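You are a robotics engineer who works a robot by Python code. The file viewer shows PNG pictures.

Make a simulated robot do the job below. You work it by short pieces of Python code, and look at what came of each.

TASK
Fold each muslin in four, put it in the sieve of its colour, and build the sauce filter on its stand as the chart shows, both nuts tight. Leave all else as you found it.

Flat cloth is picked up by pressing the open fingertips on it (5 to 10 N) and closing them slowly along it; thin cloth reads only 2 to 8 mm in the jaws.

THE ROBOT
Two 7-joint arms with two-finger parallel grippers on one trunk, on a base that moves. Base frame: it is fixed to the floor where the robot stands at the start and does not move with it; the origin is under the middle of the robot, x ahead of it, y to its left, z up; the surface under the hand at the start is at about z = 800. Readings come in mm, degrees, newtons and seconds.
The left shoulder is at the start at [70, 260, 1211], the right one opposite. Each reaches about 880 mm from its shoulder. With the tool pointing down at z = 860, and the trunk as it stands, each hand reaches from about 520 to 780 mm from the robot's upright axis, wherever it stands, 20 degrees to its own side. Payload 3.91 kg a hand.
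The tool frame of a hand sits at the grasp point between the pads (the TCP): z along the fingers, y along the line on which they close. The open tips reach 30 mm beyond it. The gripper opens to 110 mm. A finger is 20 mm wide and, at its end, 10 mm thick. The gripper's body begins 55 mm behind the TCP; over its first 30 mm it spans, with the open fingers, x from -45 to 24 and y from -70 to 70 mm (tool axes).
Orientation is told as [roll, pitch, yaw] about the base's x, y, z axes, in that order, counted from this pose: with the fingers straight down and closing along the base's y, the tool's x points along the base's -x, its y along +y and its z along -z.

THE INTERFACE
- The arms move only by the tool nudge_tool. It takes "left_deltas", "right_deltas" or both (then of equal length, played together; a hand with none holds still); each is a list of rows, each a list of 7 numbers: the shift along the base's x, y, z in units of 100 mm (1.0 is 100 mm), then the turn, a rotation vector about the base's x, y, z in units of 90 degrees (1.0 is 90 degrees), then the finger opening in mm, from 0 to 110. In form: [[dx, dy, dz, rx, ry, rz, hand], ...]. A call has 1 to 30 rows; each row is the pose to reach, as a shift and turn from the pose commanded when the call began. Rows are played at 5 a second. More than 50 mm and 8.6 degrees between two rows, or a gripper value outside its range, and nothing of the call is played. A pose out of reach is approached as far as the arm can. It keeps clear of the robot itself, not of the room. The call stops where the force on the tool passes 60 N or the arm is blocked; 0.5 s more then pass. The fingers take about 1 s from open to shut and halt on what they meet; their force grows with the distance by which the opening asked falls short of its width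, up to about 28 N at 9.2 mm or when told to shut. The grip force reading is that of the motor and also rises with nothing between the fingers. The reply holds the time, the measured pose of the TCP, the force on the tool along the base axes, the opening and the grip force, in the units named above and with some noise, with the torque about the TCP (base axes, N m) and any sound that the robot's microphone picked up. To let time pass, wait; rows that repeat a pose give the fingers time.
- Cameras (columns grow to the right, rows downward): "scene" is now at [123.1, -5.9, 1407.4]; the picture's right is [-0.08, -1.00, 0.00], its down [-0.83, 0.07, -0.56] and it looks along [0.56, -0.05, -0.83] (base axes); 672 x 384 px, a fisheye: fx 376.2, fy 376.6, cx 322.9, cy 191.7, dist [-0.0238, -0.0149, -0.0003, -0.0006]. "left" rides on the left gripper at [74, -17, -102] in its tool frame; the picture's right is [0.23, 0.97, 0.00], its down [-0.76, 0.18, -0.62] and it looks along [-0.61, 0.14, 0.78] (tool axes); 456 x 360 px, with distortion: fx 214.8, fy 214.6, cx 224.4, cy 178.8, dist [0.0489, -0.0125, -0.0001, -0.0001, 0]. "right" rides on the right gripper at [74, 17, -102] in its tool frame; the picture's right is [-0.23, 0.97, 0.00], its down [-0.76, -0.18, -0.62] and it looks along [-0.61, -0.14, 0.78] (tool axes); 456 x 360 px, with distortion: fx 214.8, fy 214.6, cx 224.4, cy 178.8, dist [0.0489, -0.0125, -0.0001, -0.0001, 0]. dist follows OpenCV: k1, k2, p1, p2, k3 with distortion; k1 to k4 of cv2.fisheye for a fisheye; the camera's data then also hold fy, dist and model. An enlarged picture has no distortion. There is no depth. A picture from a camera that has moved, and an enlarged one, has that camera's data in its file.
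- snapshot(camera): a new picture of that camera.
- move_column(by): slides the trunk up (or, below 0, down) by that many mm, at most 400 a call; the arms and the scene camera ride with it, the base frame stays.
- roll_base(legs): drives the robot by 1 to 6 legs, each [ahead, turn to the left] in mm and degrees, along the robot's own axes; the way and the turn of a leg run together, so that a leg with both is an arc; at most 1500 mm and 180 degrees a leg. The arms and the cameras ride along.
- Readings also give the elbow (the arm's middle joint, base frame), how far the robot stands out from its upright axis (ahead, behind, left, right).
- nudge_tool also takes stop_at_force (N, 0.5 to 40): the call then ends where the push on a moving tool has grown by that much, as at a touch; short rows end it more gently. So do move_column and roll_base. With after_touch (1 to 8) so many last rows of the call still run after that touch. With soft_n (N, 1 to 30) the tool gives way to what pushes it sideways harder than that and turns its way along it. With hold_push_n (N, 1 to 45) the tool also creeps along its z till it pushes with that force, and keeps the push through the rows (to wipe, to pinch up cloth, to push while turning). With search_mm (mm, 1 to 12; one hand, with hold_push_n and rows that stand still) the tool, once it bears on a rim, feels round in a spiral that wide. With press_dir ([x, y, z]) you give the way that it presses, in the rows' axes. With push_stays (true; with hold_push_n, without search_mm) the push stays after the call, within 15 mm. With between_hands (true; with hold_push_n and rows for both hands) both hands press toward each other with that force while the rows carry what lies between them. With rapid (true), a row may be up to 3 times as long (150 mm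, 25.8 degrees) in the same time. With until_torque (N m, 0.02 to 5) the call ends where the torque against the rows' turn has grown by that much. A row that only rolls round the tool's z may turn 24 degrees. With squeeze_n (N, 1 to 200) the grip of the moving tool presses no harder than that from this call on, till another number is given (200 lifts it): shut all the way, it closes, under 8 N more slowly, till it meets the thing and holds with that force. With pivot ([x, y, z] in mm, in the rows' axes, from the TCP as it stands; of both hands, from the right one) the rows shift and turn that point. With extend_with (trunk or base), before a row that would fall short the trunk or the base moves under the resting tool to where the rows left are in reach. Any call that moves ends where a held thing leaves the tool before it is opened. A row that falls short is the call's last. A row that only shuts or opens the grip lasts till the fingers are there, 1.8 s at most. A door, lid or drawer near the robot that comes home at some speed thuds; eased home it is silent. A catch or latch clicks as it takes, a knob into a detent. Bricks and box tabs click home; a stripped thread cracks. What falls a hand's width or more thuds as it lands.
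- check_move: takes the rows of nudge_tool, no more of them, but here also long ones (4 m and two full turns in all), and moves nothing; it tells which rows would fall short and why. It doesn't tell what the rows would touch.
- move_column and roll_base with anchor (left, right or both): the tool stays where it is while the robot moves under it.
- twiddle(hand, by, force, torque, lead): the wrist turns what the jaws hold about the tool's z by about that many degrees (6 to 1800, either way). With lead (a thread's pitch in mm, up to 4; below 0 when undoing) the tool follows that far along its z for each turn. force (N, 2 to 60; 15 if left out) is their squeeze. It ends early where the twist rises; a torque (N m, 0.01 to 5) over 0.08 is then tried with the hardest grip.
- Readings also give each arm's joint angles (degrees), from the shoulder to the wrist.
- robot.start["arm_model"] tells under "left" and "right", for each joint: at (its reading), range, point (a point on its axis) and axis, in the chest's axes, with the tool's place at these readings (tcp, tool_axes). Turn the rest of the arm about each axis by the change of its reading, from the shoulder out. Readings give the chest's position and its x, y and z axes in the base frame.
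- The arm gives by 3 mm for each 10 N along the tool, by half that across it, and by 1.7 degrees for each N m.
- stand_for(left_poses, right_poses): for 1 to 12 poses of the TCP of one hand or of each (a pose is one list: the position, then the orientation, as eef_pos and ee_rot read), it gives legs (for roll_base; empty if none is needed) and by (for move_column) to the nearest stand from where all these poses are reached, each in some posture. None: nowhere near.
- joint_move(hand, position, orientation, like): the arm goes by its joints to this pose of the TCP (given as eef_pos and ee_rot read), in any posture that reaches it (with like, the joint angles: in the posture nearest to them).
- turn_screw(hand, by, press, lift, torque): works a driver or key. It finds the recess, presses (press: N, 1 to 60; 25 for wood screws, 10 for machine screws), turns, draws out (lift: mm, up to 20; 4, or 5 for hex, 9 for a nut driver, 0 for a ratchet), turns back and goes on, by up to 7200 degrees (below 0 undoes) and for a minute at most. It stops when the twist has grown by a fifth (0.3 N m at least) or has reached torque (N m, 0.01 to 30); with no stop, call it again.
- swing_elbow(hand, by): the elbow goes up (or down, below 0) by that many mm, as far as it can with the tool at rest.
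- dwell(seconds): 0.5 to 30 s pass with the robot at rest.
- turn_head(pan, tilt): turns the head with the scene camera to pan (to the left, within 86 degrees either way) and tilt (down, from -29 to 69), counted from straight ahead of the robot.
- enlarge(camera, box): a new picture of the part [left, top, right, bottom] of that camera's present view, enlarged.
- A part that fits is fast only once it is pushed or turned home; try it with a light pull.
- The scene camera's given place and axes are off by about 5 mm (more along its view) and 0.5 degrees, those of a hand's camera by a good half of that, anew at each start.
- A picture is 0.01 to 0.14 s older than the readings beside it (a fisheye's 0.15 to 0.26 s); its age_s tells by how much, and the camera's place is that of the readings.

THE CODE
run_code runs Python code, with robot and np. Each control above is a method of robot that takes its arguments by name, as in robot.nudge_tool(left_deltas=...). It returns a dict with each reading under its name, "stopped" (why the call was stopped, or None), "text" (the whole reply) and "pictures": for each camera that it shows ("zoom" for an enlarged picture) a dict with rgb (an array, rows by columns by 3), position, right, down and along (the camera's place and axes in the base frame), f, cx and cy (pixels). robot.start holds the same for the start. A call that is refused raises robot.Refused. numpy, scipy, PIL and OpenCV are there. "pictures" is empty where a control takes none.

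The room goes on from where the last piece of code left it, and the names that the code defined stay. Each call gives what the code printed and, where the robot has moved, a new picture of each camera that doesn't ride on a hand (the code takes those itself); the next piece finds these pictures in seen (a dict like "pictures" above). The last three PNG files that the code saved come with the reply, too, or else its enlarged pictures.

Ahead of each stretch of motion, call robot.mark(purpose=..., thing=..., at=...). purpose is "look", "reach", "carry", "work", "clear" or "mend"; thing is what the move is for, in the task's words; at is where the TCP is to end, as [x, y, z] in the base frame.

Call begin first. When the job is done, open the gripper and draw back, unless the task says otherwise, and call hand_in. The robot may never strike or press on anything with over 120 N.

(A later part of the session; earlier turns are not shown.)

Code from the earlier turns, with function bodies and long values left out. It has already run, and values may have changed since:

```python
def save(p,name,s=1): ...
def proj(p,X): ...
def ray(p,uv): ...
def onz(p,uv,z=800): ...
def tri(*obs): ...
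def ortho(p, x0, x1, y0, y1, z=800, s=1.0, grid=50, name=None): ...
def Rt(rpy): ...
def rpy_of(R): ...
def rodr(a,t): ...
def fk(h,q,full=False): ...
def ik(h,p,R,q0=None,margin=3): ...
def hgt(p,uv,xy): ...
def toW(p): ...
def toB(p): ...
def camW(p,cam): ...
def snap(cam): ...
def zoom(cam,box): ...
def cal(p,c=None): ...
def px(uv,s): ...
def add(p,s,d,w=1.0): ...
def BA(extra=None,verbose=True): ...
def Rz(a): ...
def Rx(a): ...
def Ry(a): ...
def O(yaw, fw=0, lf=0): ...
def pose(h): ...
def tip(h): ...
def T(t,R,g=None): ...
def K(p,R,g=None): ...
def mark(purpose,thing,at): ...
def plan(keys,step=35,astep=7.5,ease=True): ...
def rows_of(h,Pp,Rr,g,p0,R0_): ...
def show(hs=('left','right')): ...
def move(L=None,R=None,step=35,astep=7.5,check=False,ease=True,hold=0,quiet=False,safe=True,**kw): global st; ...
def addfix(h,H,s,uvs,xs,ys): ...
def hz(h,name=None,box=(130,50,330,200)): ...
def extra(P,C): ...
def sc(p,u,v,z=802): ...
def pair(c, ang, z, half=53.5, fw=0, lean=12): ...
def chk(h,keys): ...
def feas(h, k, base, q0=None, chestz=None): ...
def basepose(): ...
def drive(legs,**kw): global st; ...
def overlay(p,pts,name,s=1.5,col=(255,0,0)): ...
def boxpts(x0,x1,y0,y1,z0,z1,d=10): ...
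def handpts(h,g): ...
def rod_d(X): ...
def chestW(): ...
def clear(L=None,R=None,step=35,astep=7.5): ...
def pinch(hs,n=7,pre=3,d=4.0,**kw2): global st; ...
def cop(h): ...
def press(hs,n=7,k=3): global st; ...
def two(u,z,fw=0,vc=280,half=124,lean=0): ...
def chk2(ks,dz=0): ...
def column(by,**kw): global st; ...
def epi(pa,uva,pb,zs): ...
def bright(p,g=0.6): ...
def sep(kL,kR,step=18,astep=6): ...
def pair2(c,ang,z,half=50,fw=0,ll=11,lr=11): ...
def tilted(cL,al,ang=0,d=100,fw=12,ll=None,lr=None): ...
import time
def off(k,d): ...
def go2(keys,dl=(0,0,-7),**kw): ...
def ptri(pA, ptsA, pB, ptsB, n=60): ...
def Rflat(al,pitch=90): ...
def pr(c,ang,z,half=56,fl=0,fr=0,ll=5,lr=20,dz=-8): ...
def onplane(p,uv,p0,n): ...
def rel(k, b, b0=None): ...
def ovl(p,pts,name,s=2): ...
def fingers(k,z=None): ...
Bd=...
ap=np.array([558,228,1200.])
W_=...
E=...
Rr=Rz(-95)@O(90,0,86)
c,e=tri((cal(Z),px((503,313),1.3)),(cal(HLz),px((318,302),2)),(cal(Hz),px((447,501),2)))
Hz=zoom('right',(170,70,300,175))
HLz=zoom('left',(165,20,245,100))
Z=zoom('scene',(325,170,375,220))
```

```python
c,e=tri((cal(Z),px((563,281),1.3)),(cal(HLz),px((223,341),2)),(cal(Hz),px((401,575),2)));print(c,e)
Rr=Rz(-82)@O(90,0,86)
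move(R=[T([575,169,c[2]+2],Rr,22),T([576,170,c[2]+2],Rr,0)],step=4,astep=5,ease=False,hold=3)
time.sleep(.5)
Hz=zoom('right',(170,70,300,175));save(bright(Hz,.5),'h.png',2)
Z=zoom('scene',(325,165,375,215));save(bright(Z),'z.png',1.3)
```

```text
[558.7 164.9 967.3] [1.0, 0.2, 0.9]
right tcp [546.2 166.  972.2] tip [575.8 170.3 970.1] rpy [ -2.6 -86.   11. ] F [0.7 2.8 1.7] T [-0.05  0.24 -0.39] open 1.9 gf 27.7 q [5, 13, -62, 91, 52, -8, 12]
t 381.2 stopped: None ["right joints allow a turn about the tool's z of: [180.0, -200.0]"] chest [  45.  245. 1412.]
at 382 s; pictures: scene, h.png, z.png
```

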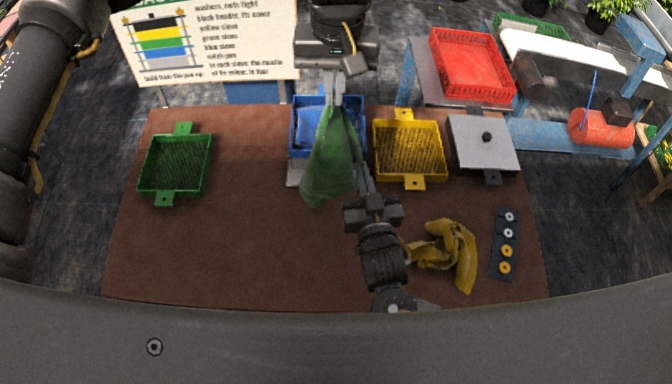

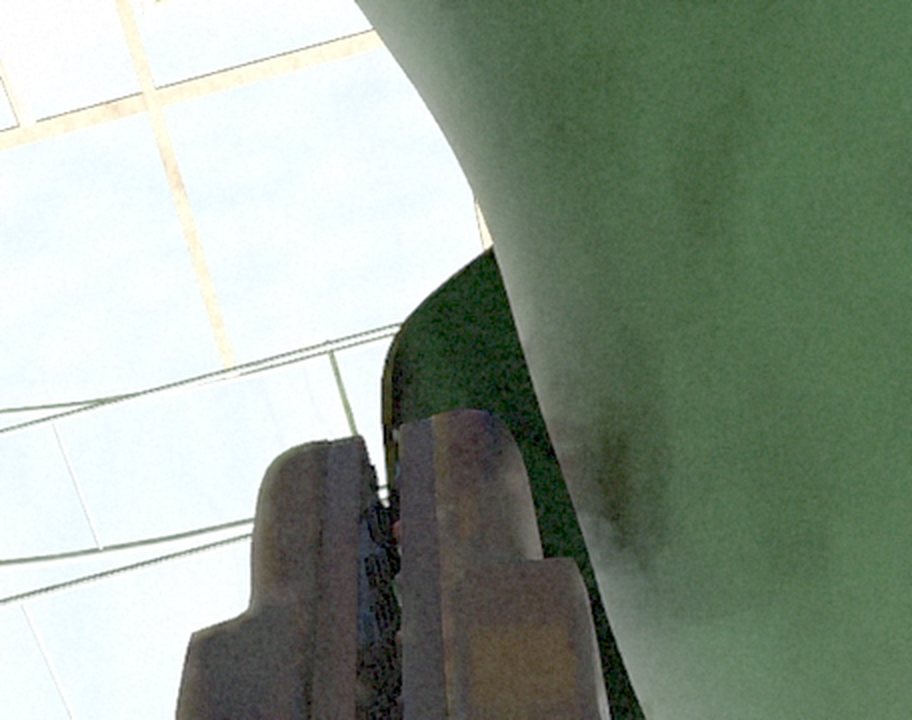

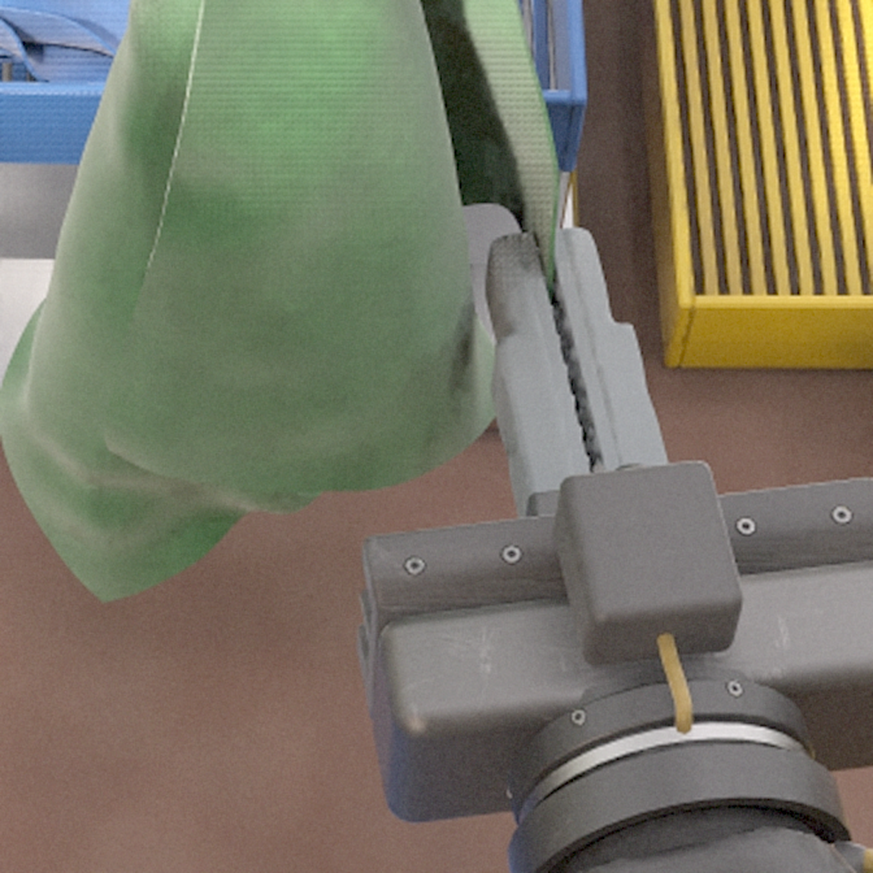

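```python
kL=[T([525,290,1172],O(-25)),T([460,365,1138],O(-60)),T([392,412,1095],O(-90))]
kR=[T([528,152,990],Rz(-60)@O(90,0,64)),T([460,150,1040],Rz(-30)@O(90,0,33)),T([392,158,1095],O(90))]
sep(kL,kR,30,7)
mark('work','green muslin: spread it by two corners',kR[-1][0])
move(L=kL,R=kR,step=30,astep=7)
time.sleep(1.5)
Z=zoom('scene',(200,170,400,300));save(bright(Z),'z.png',1.5)
Hz=zoom('right',(160,20,300,170)); save(bright(Hz),'h.png',2)
HLz=zoom('left',(160,20,300,170)); save(bright(HLz),'hl.png',2)
```

```text
[222, 224, 226, 228, 228, 228, 229, 229, 231, 233, 236, 240, 243, 246, 248, 251, 253, 254]
left tcp [ 389.7  411.6 1124.7] tip [ 389.7  411.5 1094.7] rpy [ -0.1  -0.2 -89.7] F [ 0.7 -3.5 -0.3] T [-0.2   0.09  0.03] open 2.3 gf 27.9 q [104, 19, -116, 139, -66, -7, 115]
right tcp [ 392.3  158.1 1124.8] tip [ 392.5  158.  1094.8] rpy [-0.3  0.2 90.1] F [-0.2  4.   0.6] T [ 0.14 -0.03 -0.03] open 1.9 gf 28.1 q [100, 9, -108, 133, -72, -4, 123]
t 386.3 stopped: None ["left joints allow a turn about the tool's z of: [280.0, -50.0]", "right joints allow a turn about the tool's z of: [50.0, -290.0]"] chest [  45.  245. 1412.]
at 387 s; pictures: scene, z.png, h.png, hl.png
```

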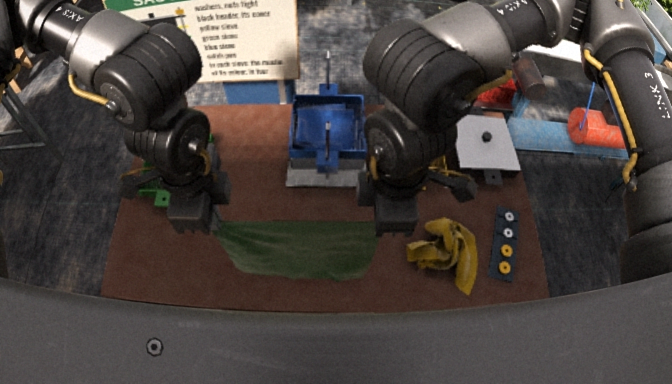

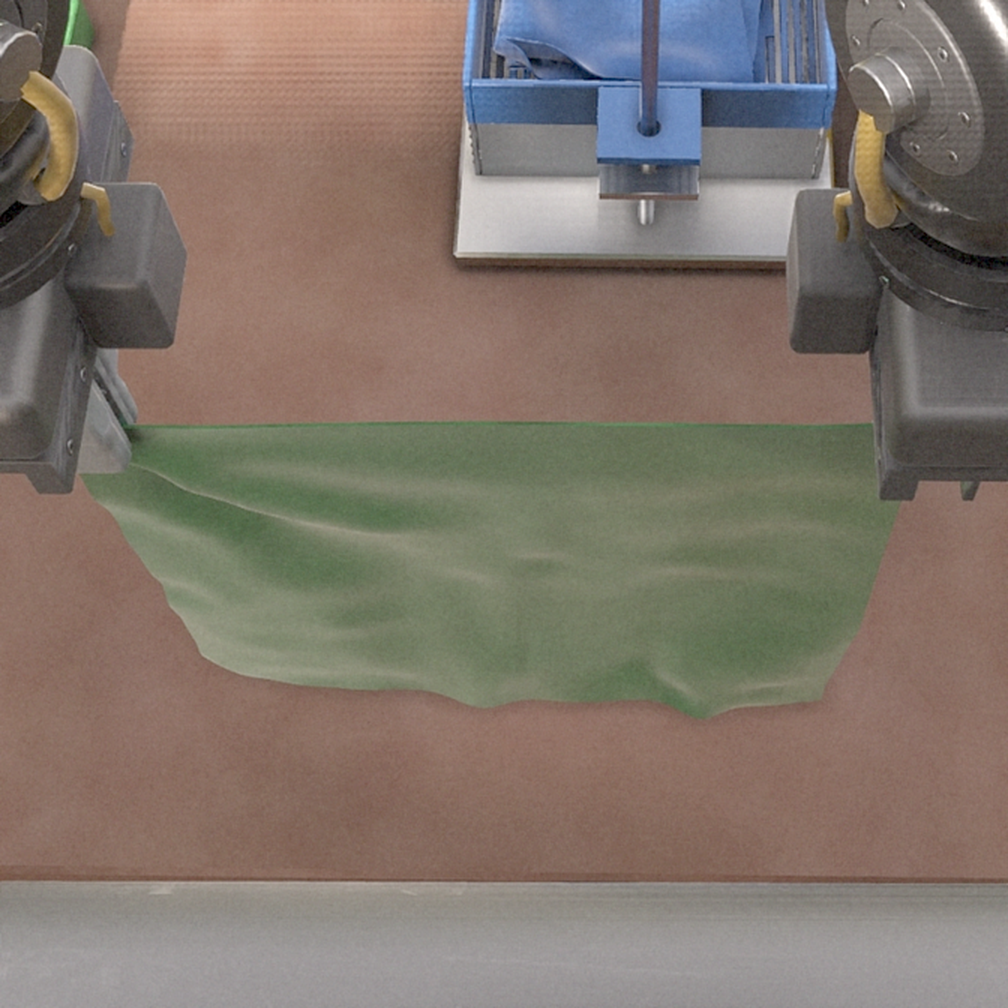

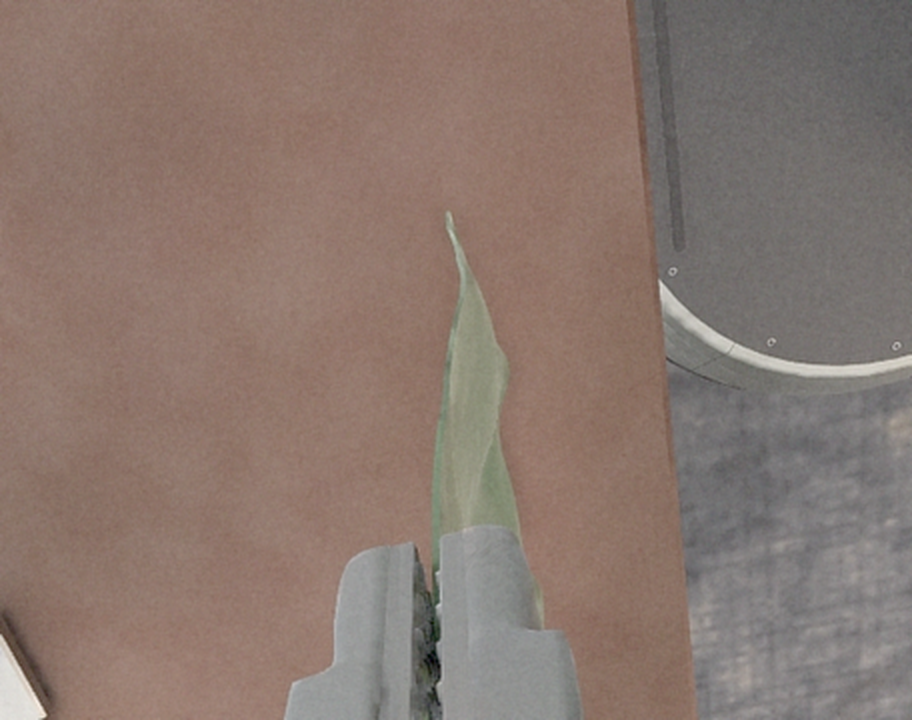

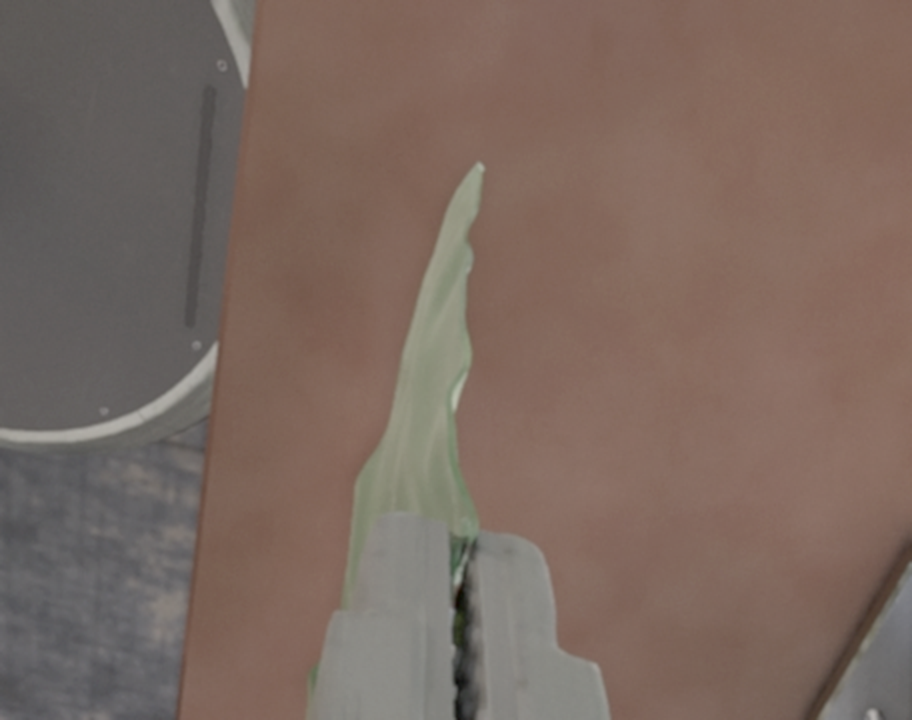

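```python
print(tri((cal(Z),px((203,656),1.5)),(cal(HLz),px((480,162),2))),tri((cal(Z),px((822,699),1.5)),(cal(Hz),px((448,211),2))))
```

```text
(array([398. , 428.5, 858.5]), [0.3, 0.3]) (array([389.8, 160.1, 835. ]), [0.4, 0.4])
at 387 s; pictures: none, as the robot has not moved
```

```python
VC=290;HF=125.5
ks=[two(345,1085,-12,288,HF),two(304,1052,-22,VC,HF),two(304,1024,-20,VC,HF),two(343,1008,-12,VC,HF),two(400,974,-5,VC,HF),two(452,933,0,VC,HF),two(484,910,0,VC,HF),two(499,902,0,VC,HF)]
dl=[(0,-1,-14),(0,-1,-20),(0,-1,-20),(-3,-1,-20),(-8,-1,-18),(-14,-1,-13),(-17,-1,-9),(-18,-1,-8)]
mark('work','green muslin: first fold',[490,VC,930])
kL=[off(k[0],d) for k,d in zip(ks,dl)];kR=[k[1] for k in ks]
sep(kL,kR)
move(L=kL,R=kR,step=[22,16,14,16,18,18,14,8])
time.sleep(.6)
H=snap('right'); save(bright(H),'h.png',2)
HL=snap('left'); save(bright(HL),'hl.png',2)
Z=zoom('scene',(220,200,410,340));save(bright(Z),'z.png',1.4)
```

```text
[253, 251, 250, 250, 251, 251, 251, 251, 251, 251, 251, 251, 251, 251, 251, 251, 251, 251, 251, 251, 251]
left tcp [482.  415.  924.1] tip [482.  415.  894.1] rpy [ -0.1  -0.1 -89.9] F [ 0.3 -1.7 -0.1] T [-0.13  0.04  0.01] open 2.3 gf 28.4 q [80, 18, -125, 99, -53, -15, 79]
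right tcp [498.9 164.4 932. ] tip [498.9 164.6 902. ] rpy [ 0.  -0.3 90.1] F [0.1 1.9 0.4] T [0.09 0.08 0.  ] open 1.9 gf 28.3 q [80, 7, -122, 91, -57, -11, 84]
t 392.1 stopped: None ["left joints allow a turn about the tool's z of: [260.0, -100.0]", "right joints allow a turn about the tool's z of: [100.0, -270.0]"] chest [  45.  246. 1412.]
at 393 s; pictures: scene, h.png, hl.png, z.png
```

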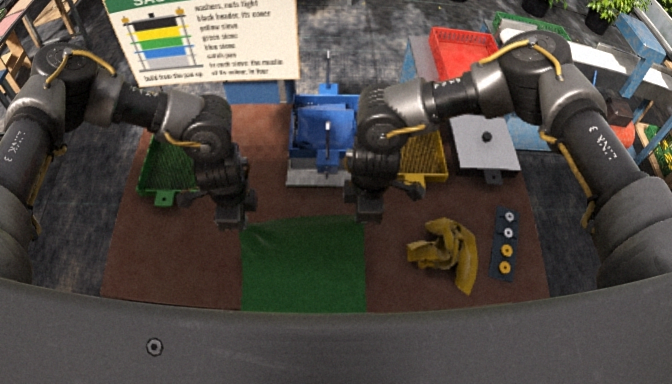

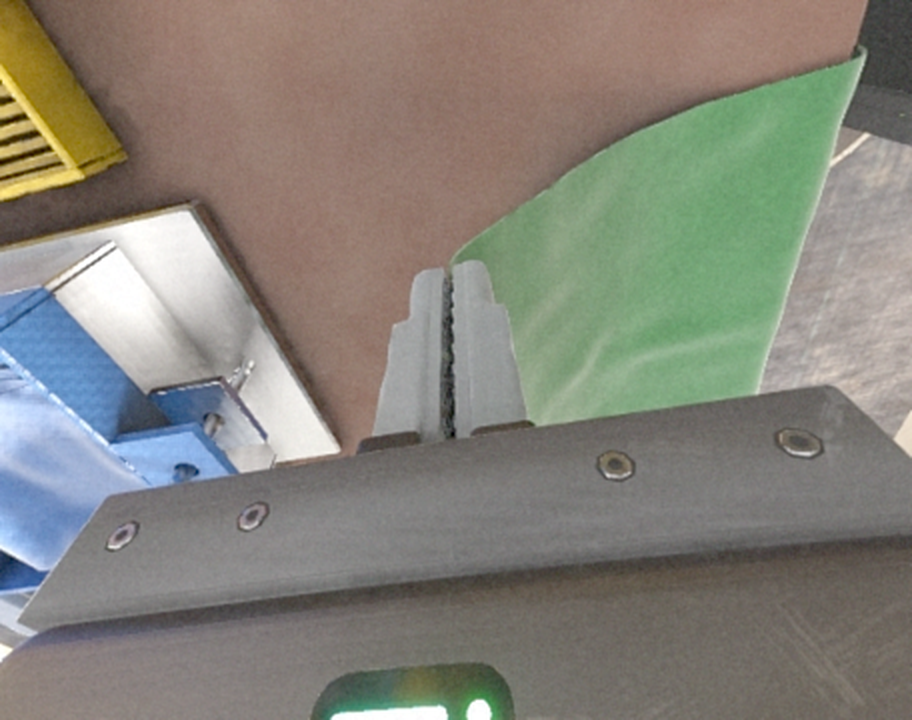

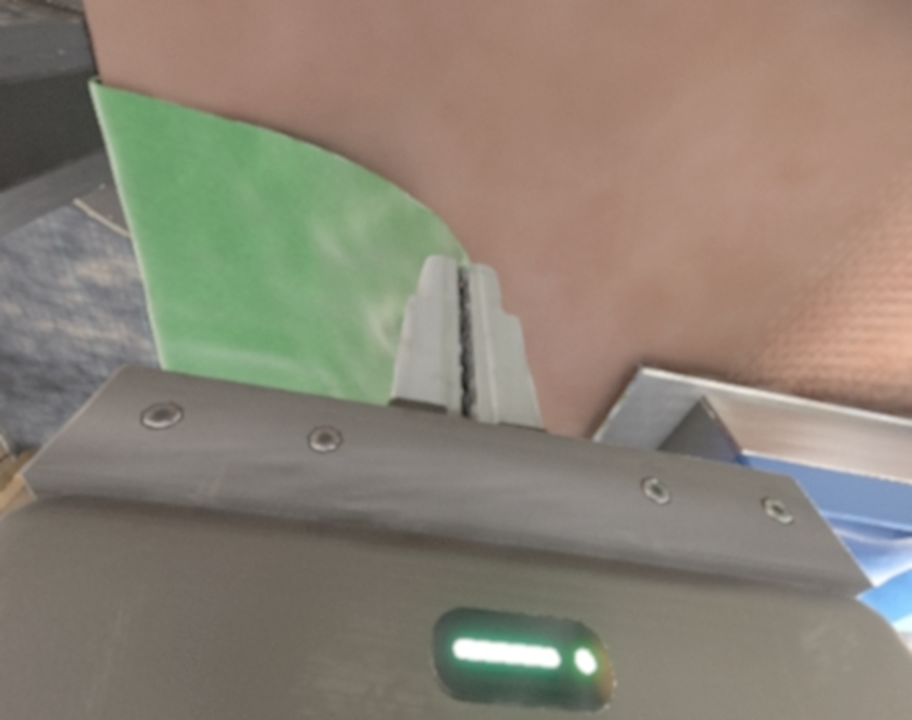

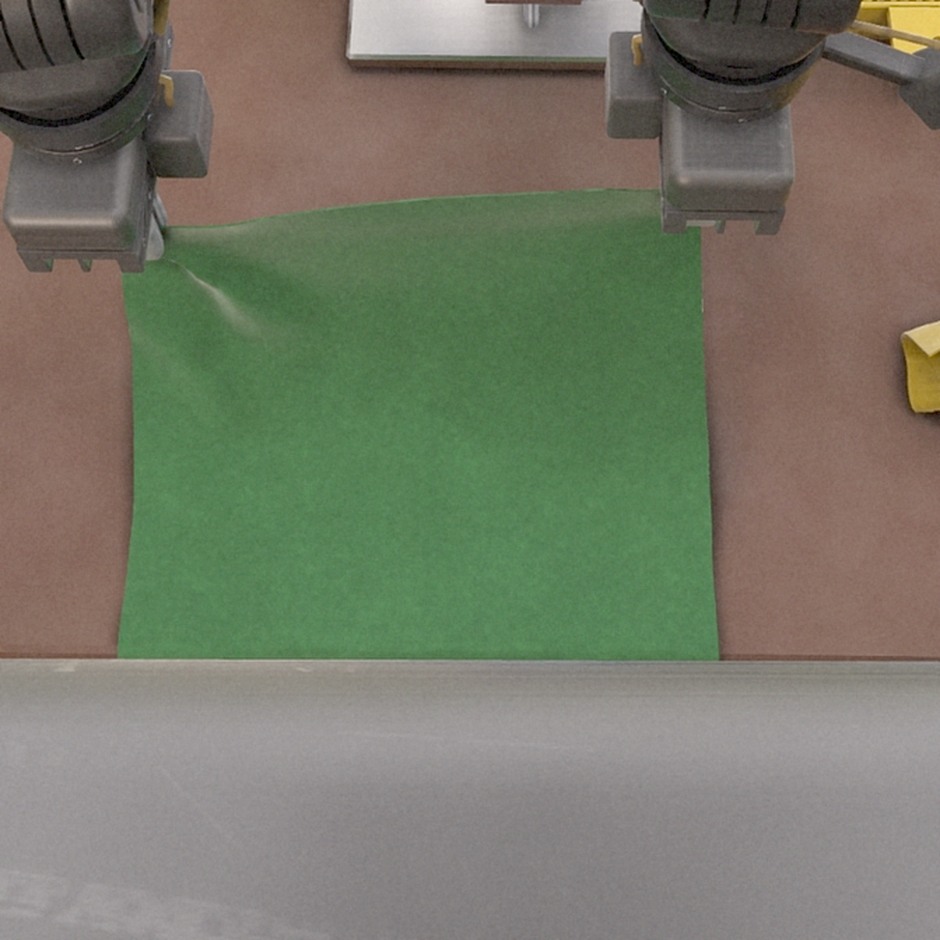

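```python
A=ptri(cal(H),[px(q,2) for q in [(452,258),(480,234),(540,194),(600,152),(660,121),(720,97),(790,77),(853,58)]],cal(Z),[px(q,1.4) for q in [(700,190),(701,235),(703,310),(707,420),(712,540),(719,660),(721,700)]])
print(A.round(1),np.linalg.norm(np.diff(np.vstack([tip('right')*[1,0,1],A[:,:3]*[1,0,1]]),axis=0),axis=1).sum())
B=ptri(cal(HL),[px(q,2) for q in [(466,260),(440,217),(390,180),(340,155),(280,131),(200,110),(102,84)]],cal(Z),[px(q,1.4) for q in [(120,220),(123,275),(130,330),(134,420),(132,520),(125,600),(119,655),(115,700)]])
print(B.round(1),np.linalg.norm(np.diff(np.vstack([tip('left')*[1,0,1],B[:,:3]*[1,0,1]]),axis=0),axis=1).sum())
```

```text
[[498.7 159.9 888.    0. ]
 [487.7 158.8 875.4   0. ]
 [461.8 157.  853.9   0. ]
 [432.2 154.5 828.9   0.1]
 [402.  152.9 812.    0. ]
 [373.6 152.  802.7   0. ]
 [345.2 151.5 801.9   0.1]
 [319.7 151.1 799.5   0. ]] 221.64834140015
[[483.4 424.9 894.6   0.1]
 [473.1 427.5 868.4   0. ]
 [450.8 427.  839.5   0. ]
 [426.3 426.2 820.8   0. ]
 [396.4 425.7 806.9   0.1]
 [359.8 424.2 802.    0.1]
 [318.5 423.6 800.1   0. ]] 208.22722462759413
at 393 s; pictures: none, as the robot has not moved
```

```python
k=two(507,901,0,VC,125)
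move(L=[off(k[0],(-18,-1,-8))],R=[k[1]],step=4,ease=False)
time.sleep(.8)
H=snap('right'); save(bright(H),'h.png',2)
HL=snap('left'); save(bright(HL),'hl.png',2)
```

```text
left tcp [489.  414.6 922.9] tip [488.9 414.6 892.9] rpy [ -0.1   0.  -89.9] F [ 0.3 -0.4 -0.1] T [-0.11  0.06  0.  ] open 2.3 gf 28.5 q [80, 18, -125, 98, -53, -14, 78]
right tcp [506.3 165.7 931.2] tip [506.2 165.6 901.2] rpy [ 0.1  0.2 90.1] F [-0.2  0.9  0.3] T [ 0.05  0.04 -0.01] open 1.9 gf 28.1 q [80, 6, -122, 89, -57, -10, 83]
t 394.1 stopped: None ["left joints allow a turn about the tool's z of: [260.0, -100.0]", "right joints allow a turn about the tool's z of: [100.0, -260.0]"] chest [  45.  246. 1412.]
at 394 s; pictures: scene, h.png, hl.png
```

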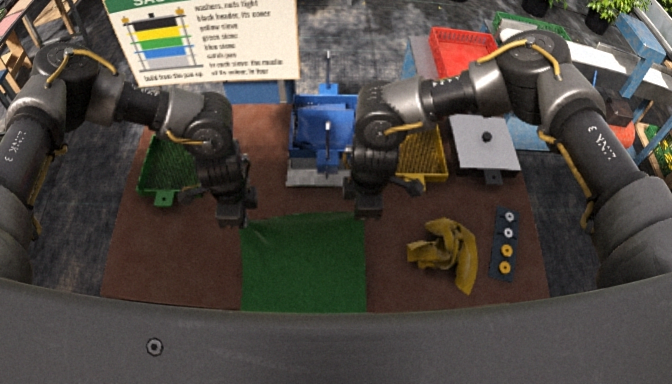

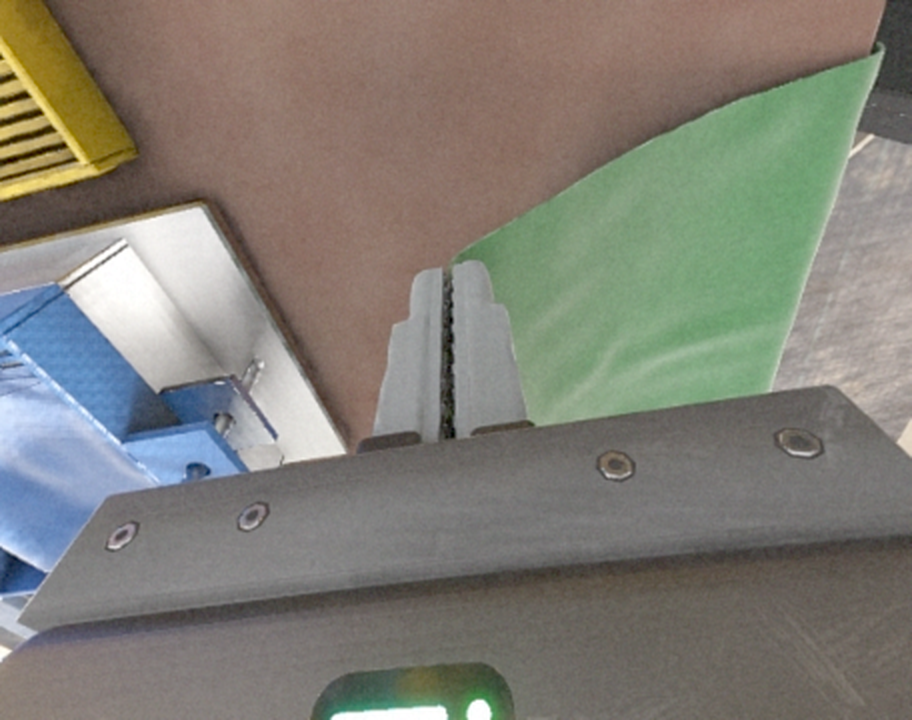

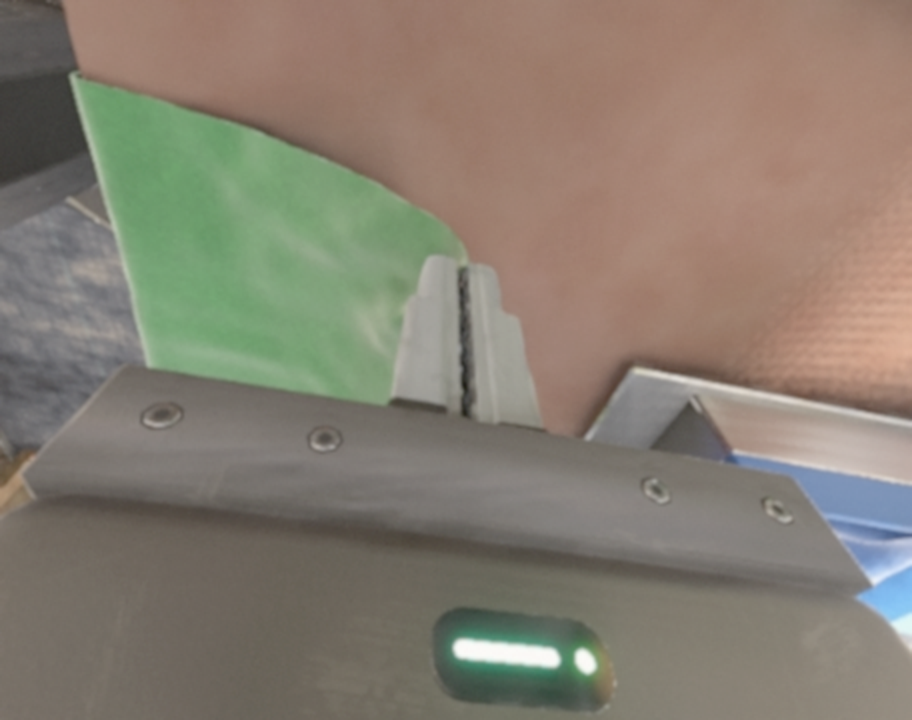

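```python
k0=two(520,882,0,VC,125);k=two(533,860,0,VC,125)
move(L=[off(k0[0],(-18,-1,-6)),off(k[0],(-18,-1,-3))],R=[k0[1],k[1]],step=8,ease=False)
time.sleep(.8)
H=snap('right'); save(bright(H),'h.png',2)
HL=snap('left'); save(bright(HL),'hl.png',2)
Z=zoom('scene',(220,200,410,340));save(bright(Z),'z.png',1.4)
```

```text
left tcp [514.6 414.1 887.2] tip [514.6 414.1 857.2] rpy [ -0.1   0.  -89.9] F [ 0.2 -1.  -0.3] T [-0.07  0.06  0.  ] open 2.3 gf 27.8 q [75, 16, -123, 86, -52, -12, 69]
right tcp [533.4 165.  889.9] tip [533.4 164.9 859.9] rpy [ 0.1  0.2 90.1] F [-0.2  1.3  0.4] T [ 0.02  0.03 -0.01] open 1.9 gf 28.0 q [75, 4, -124, 76, -53, -6, 75]
t 396.2 stopped: None ["left joints allow a turn about the tool's z of: [250.0, -120.0]", "right joints allow a turn about the tool's z of: [120.0, -260.0]"] chest [  45.  246. 1412.]
at 396 s; pictures: scene, h.png, hl.png, z.png
```

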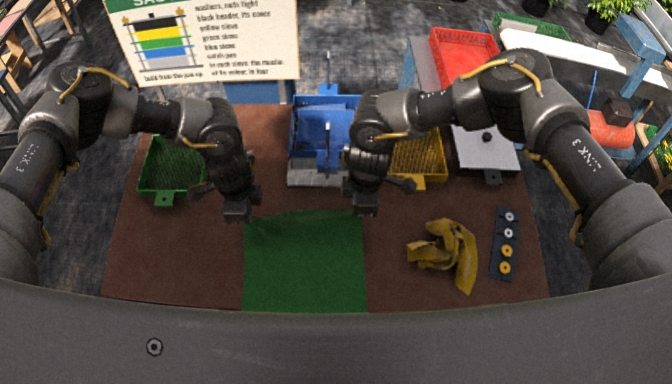

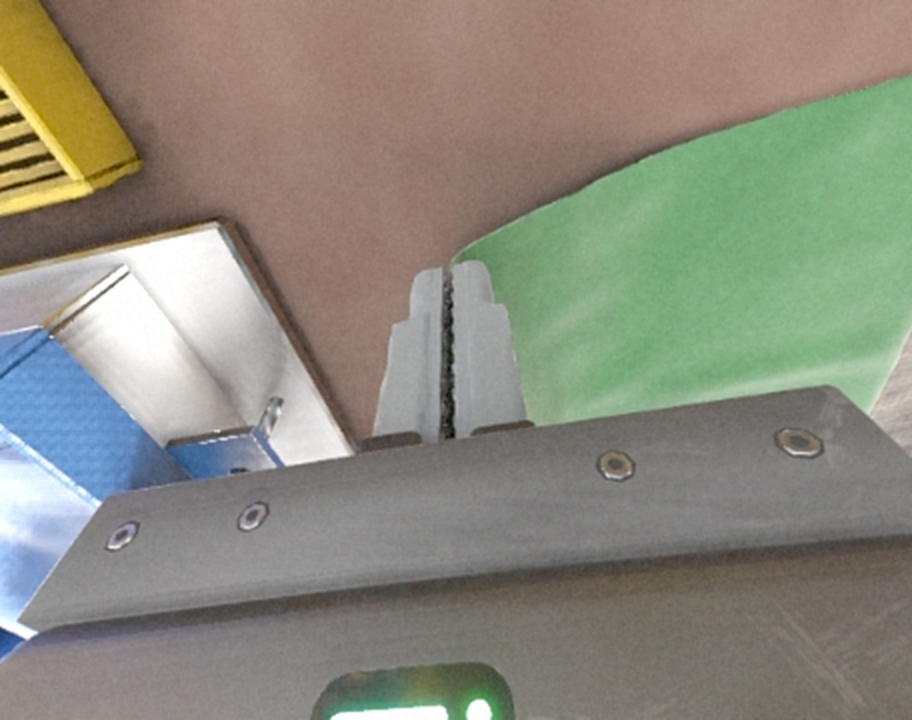

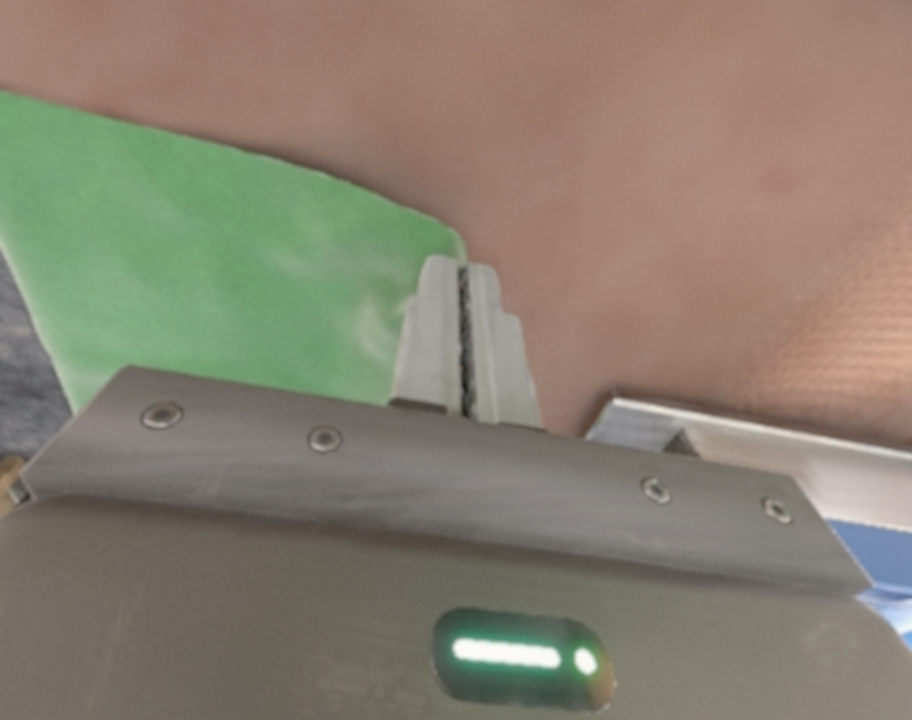

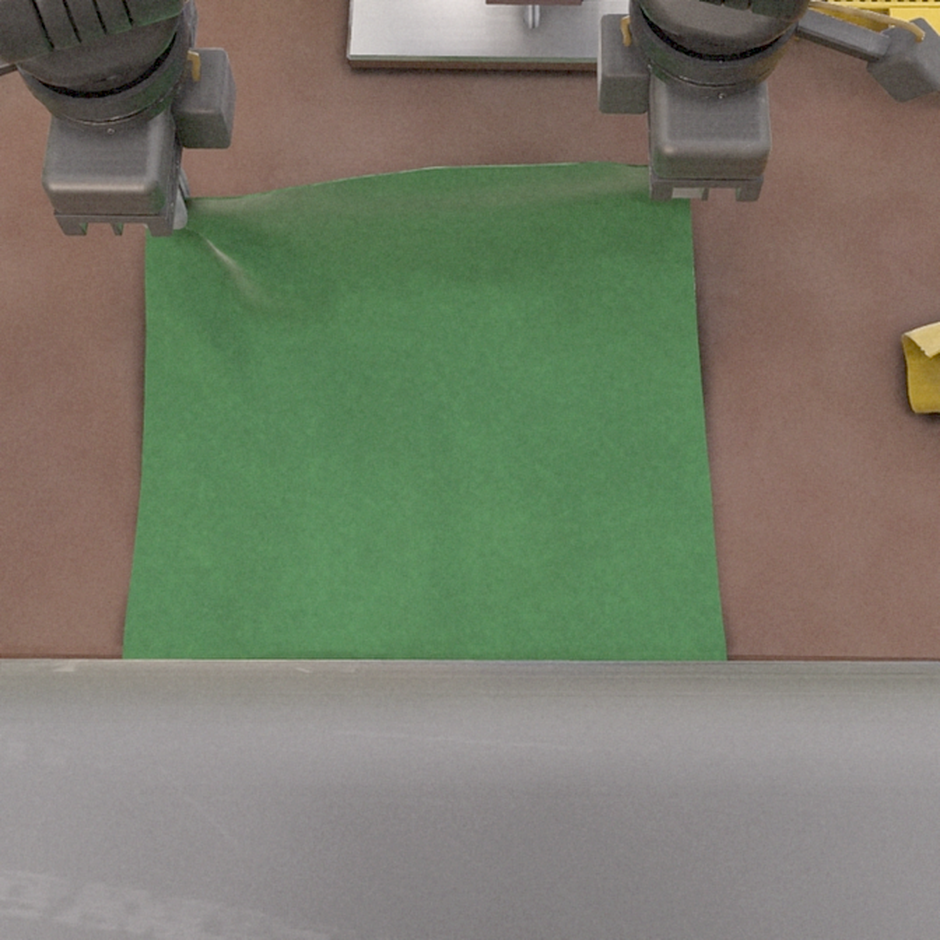

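```python
for uv in [(0,240),(35,325),(75,412)]: print('L',onz(cal(HL),px(uv,2),800).round(1))
for uv in [(911,325),(890,370),(872,412)]: print('R',onz(cal(H),px(uv,2),800).round(1))
A=ptri(cal(H),[px(q,2) for q in [(452,258),(475,239),(560,200),(640,161),(700,136),(800,106),(905,77)]],cal(Z),[px(q,1.4) for q in [(690,160),(691,200),(696,310),(705,420),(714,540),(727,660),(730,700)]])
print(A.round(1),np.linalg.norm(np.diff(np.vstack([tip('right')*[1,0,1],A[:,:3]*[1,0,1]]),axis=0),axis=1).sum()+A[-1,0]-319)
HLz=zoom('left',(0,100,70,220)); save(bright(HLz),'hl.png',2)
Hz=zoom('right',(396,140,456,220)); save(bright(Hz),'h.png',2)
```

```text
L [314.  355.3 800. ]
L [312.5 306.3 800. ]
L [313.4 238.8 800. ]
R [318.4 271.1 800. ]
R [317.3 302.  800. ]
R [315.2 336.  800. ]
[[533.1 159.2 847.6   0.1]
 [524.2 158.2 838.    0.1]
 [490.8 156.6 823.8   0.1]
 [457.6 154.2 809.8   0.1]
 [433.6 152.6 803.    0. ]
 [398.7 151.4 801.2   0. ]
 [365.8 150.4 801.8   0.1]] 237.31466570339262
at 396 s; pictures: hl.png, h.png
```

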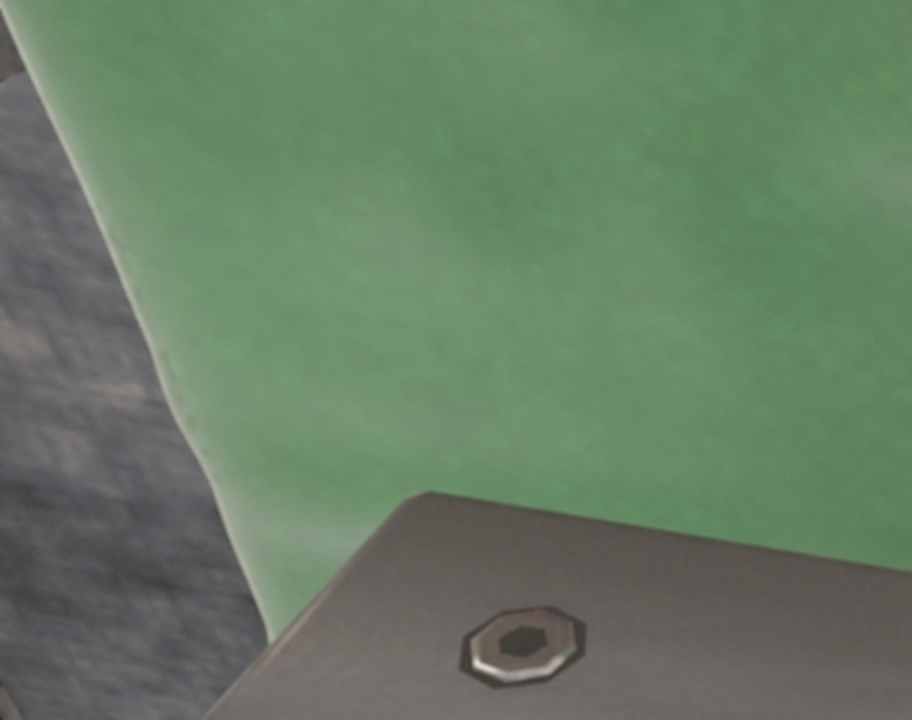

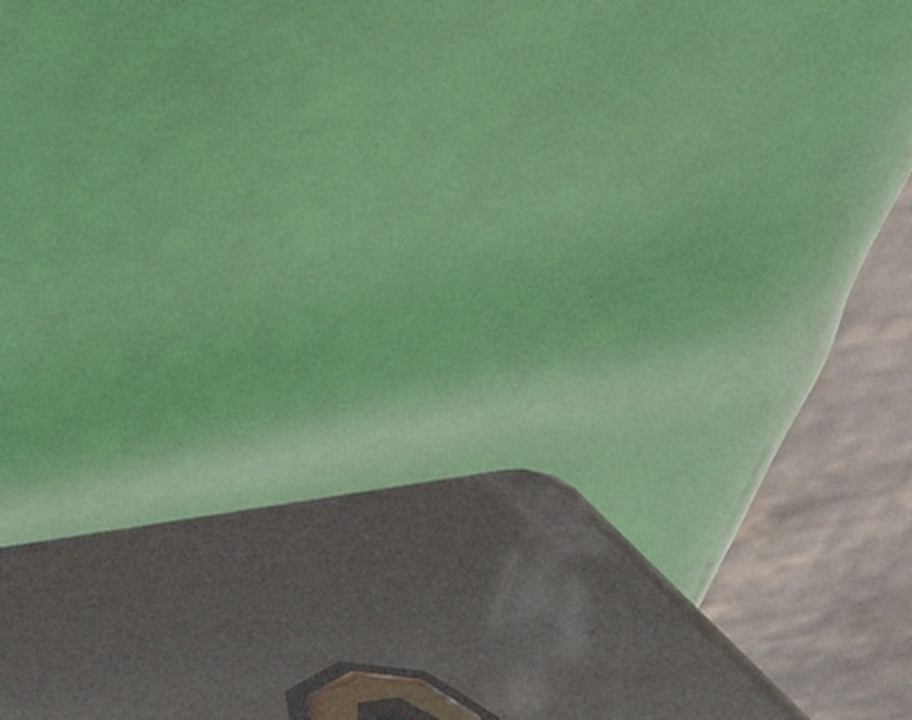

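```python
kb=[two(533,860,0,VC,125),two(495,895,0,VC,125),two(445,908,2,VC,125),two(388,890,4,VC,125),two(348,852,8,VC,125),two(322,813,14,VC,125),two(300,811,14,VC,125),two(294,850,12,VC,125)]
for dz in (-100,-80,-60): print(dz,chk2(kb,dz))
```

```text
-100 every row is in reach
-80 every row is in reach
-60 every row is in reach
at 396 s; pictures: scene
```

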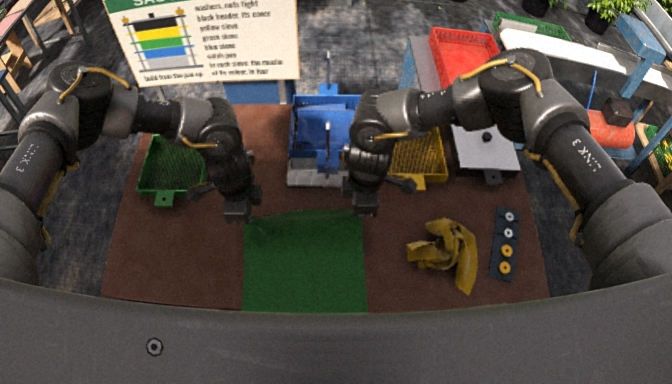

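```python
column(-100,anchor='both');show()
time.sleep(.5)
Z=zoom('scene',(220,260,400,330));save(bright(Z),'z.png',1.5)
Z2=zoom('scene',(340,275,400,325));save(bright(Z2),'z2.png',1.3)
```

```text
chest [  45.  246. 1314.] None
left tcp [514.6 413.6 888. ] tip [514.5 413.6 858. ] rpy [ -0.1   0.  -89.9] F [-0.  -0.5 -0.4] T [-0.11  0.02  0.01] open 2.3 gf 28.1 q [86, 20, -119, 100, -60, -9, 79]
right tcp [533.4 164.6 890.5] tip [533.4 164.5 860.5] rpy [ 0.1  0.1 90. ] F [-0.2  1.1  0.3] T [0.02 0.03 0.  ] open 1.9 gf 27.6 q [86, 8, -119, 91, -60, -4, 84]
t 398.3 stopped: None [] chest [  45.  246. 1314.]
at 398 s; pictures: scene, z.png, z2.png
```

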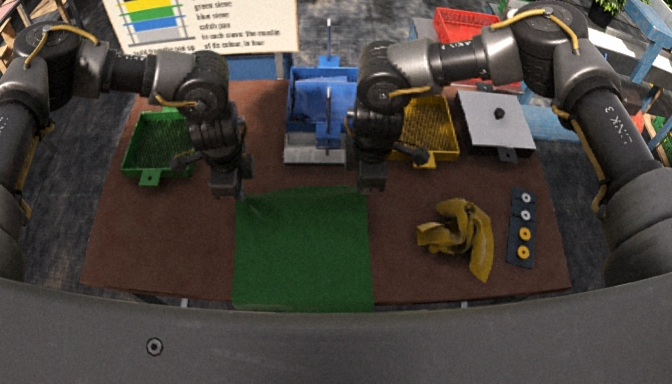

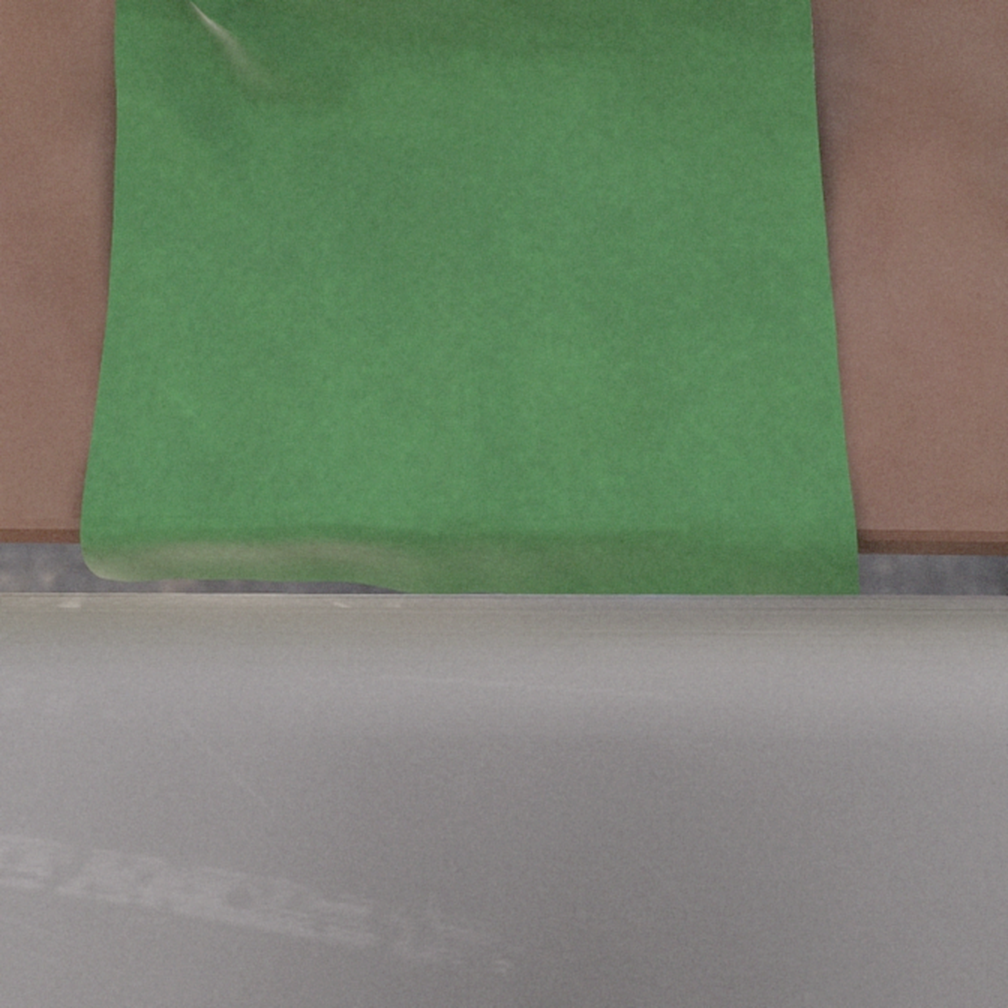

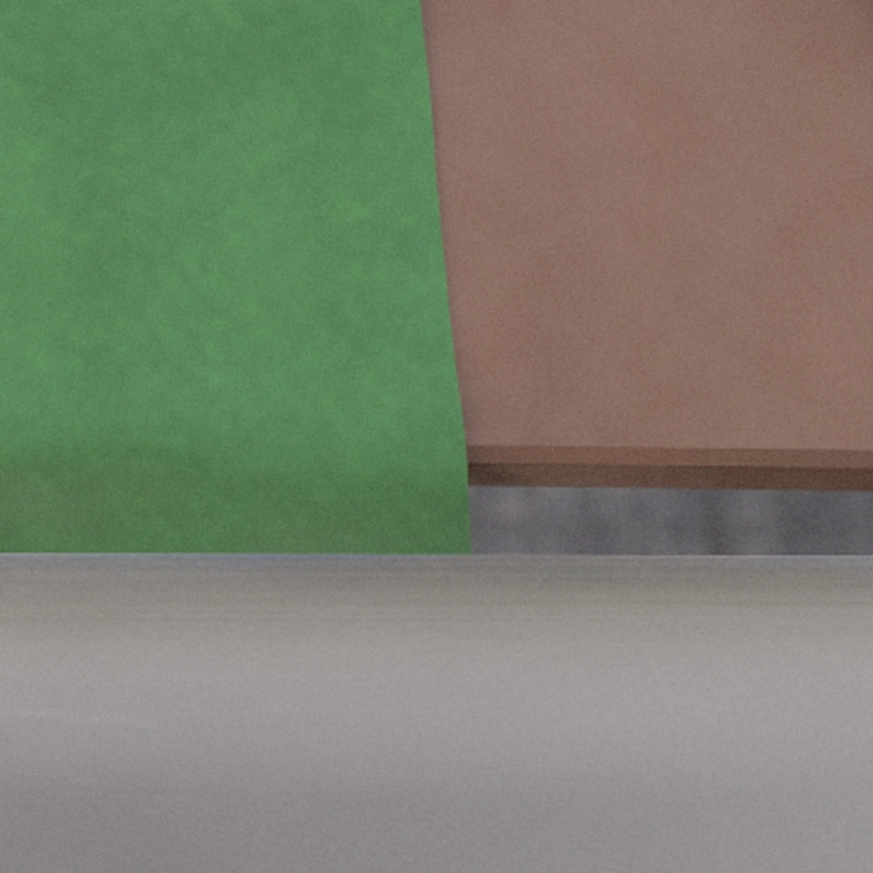

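```python
k=two(539,860,0,VC,125)
move(L=[off(k[0],(-12,-1,-3))],R=[k[1]],step=4,ease=False)
time.sleep(.8)
Z=zoom('scene',(220,260,400,330));save(bright(Z),'z.png',1.5)
HL=snap('left'); save(bright(HL),'hl.png',2)
H=snap('right'); save(bright(H),'h.png',2)
```

```text
left tcp [527.2 414.4 886.5] tip [527.3 414.6 856.5] rpy [  0.2   0.4 -90.4] F [ 0.1 -0.5 -0.1] T [-0.1   0.03  0.01] open 2.3 gf 28.1 q [86, 19, -119, 97, -60, -8, 76]
right tcp [538.9 165.2 889.6] tip [538.9 165.2 859.6] rpy [ 0.1  0.1 90. ] F [-0.1  0.8  0.3] T [0.05 0.05 0.  ] open 1.9 gf 28.0 q [86, 7, -119, 90, -60, -3, 83]
t 399.4 stopped: None ["left joints allow a turn about the tool's z of: [260.0, -100.0]", "right joints allow a turn about the tool's z of: [100.0, -260.0]"] chest [  45.  246. 1314.]
at 400 s; pictures: scene, z.png, hl.png, h.png
```

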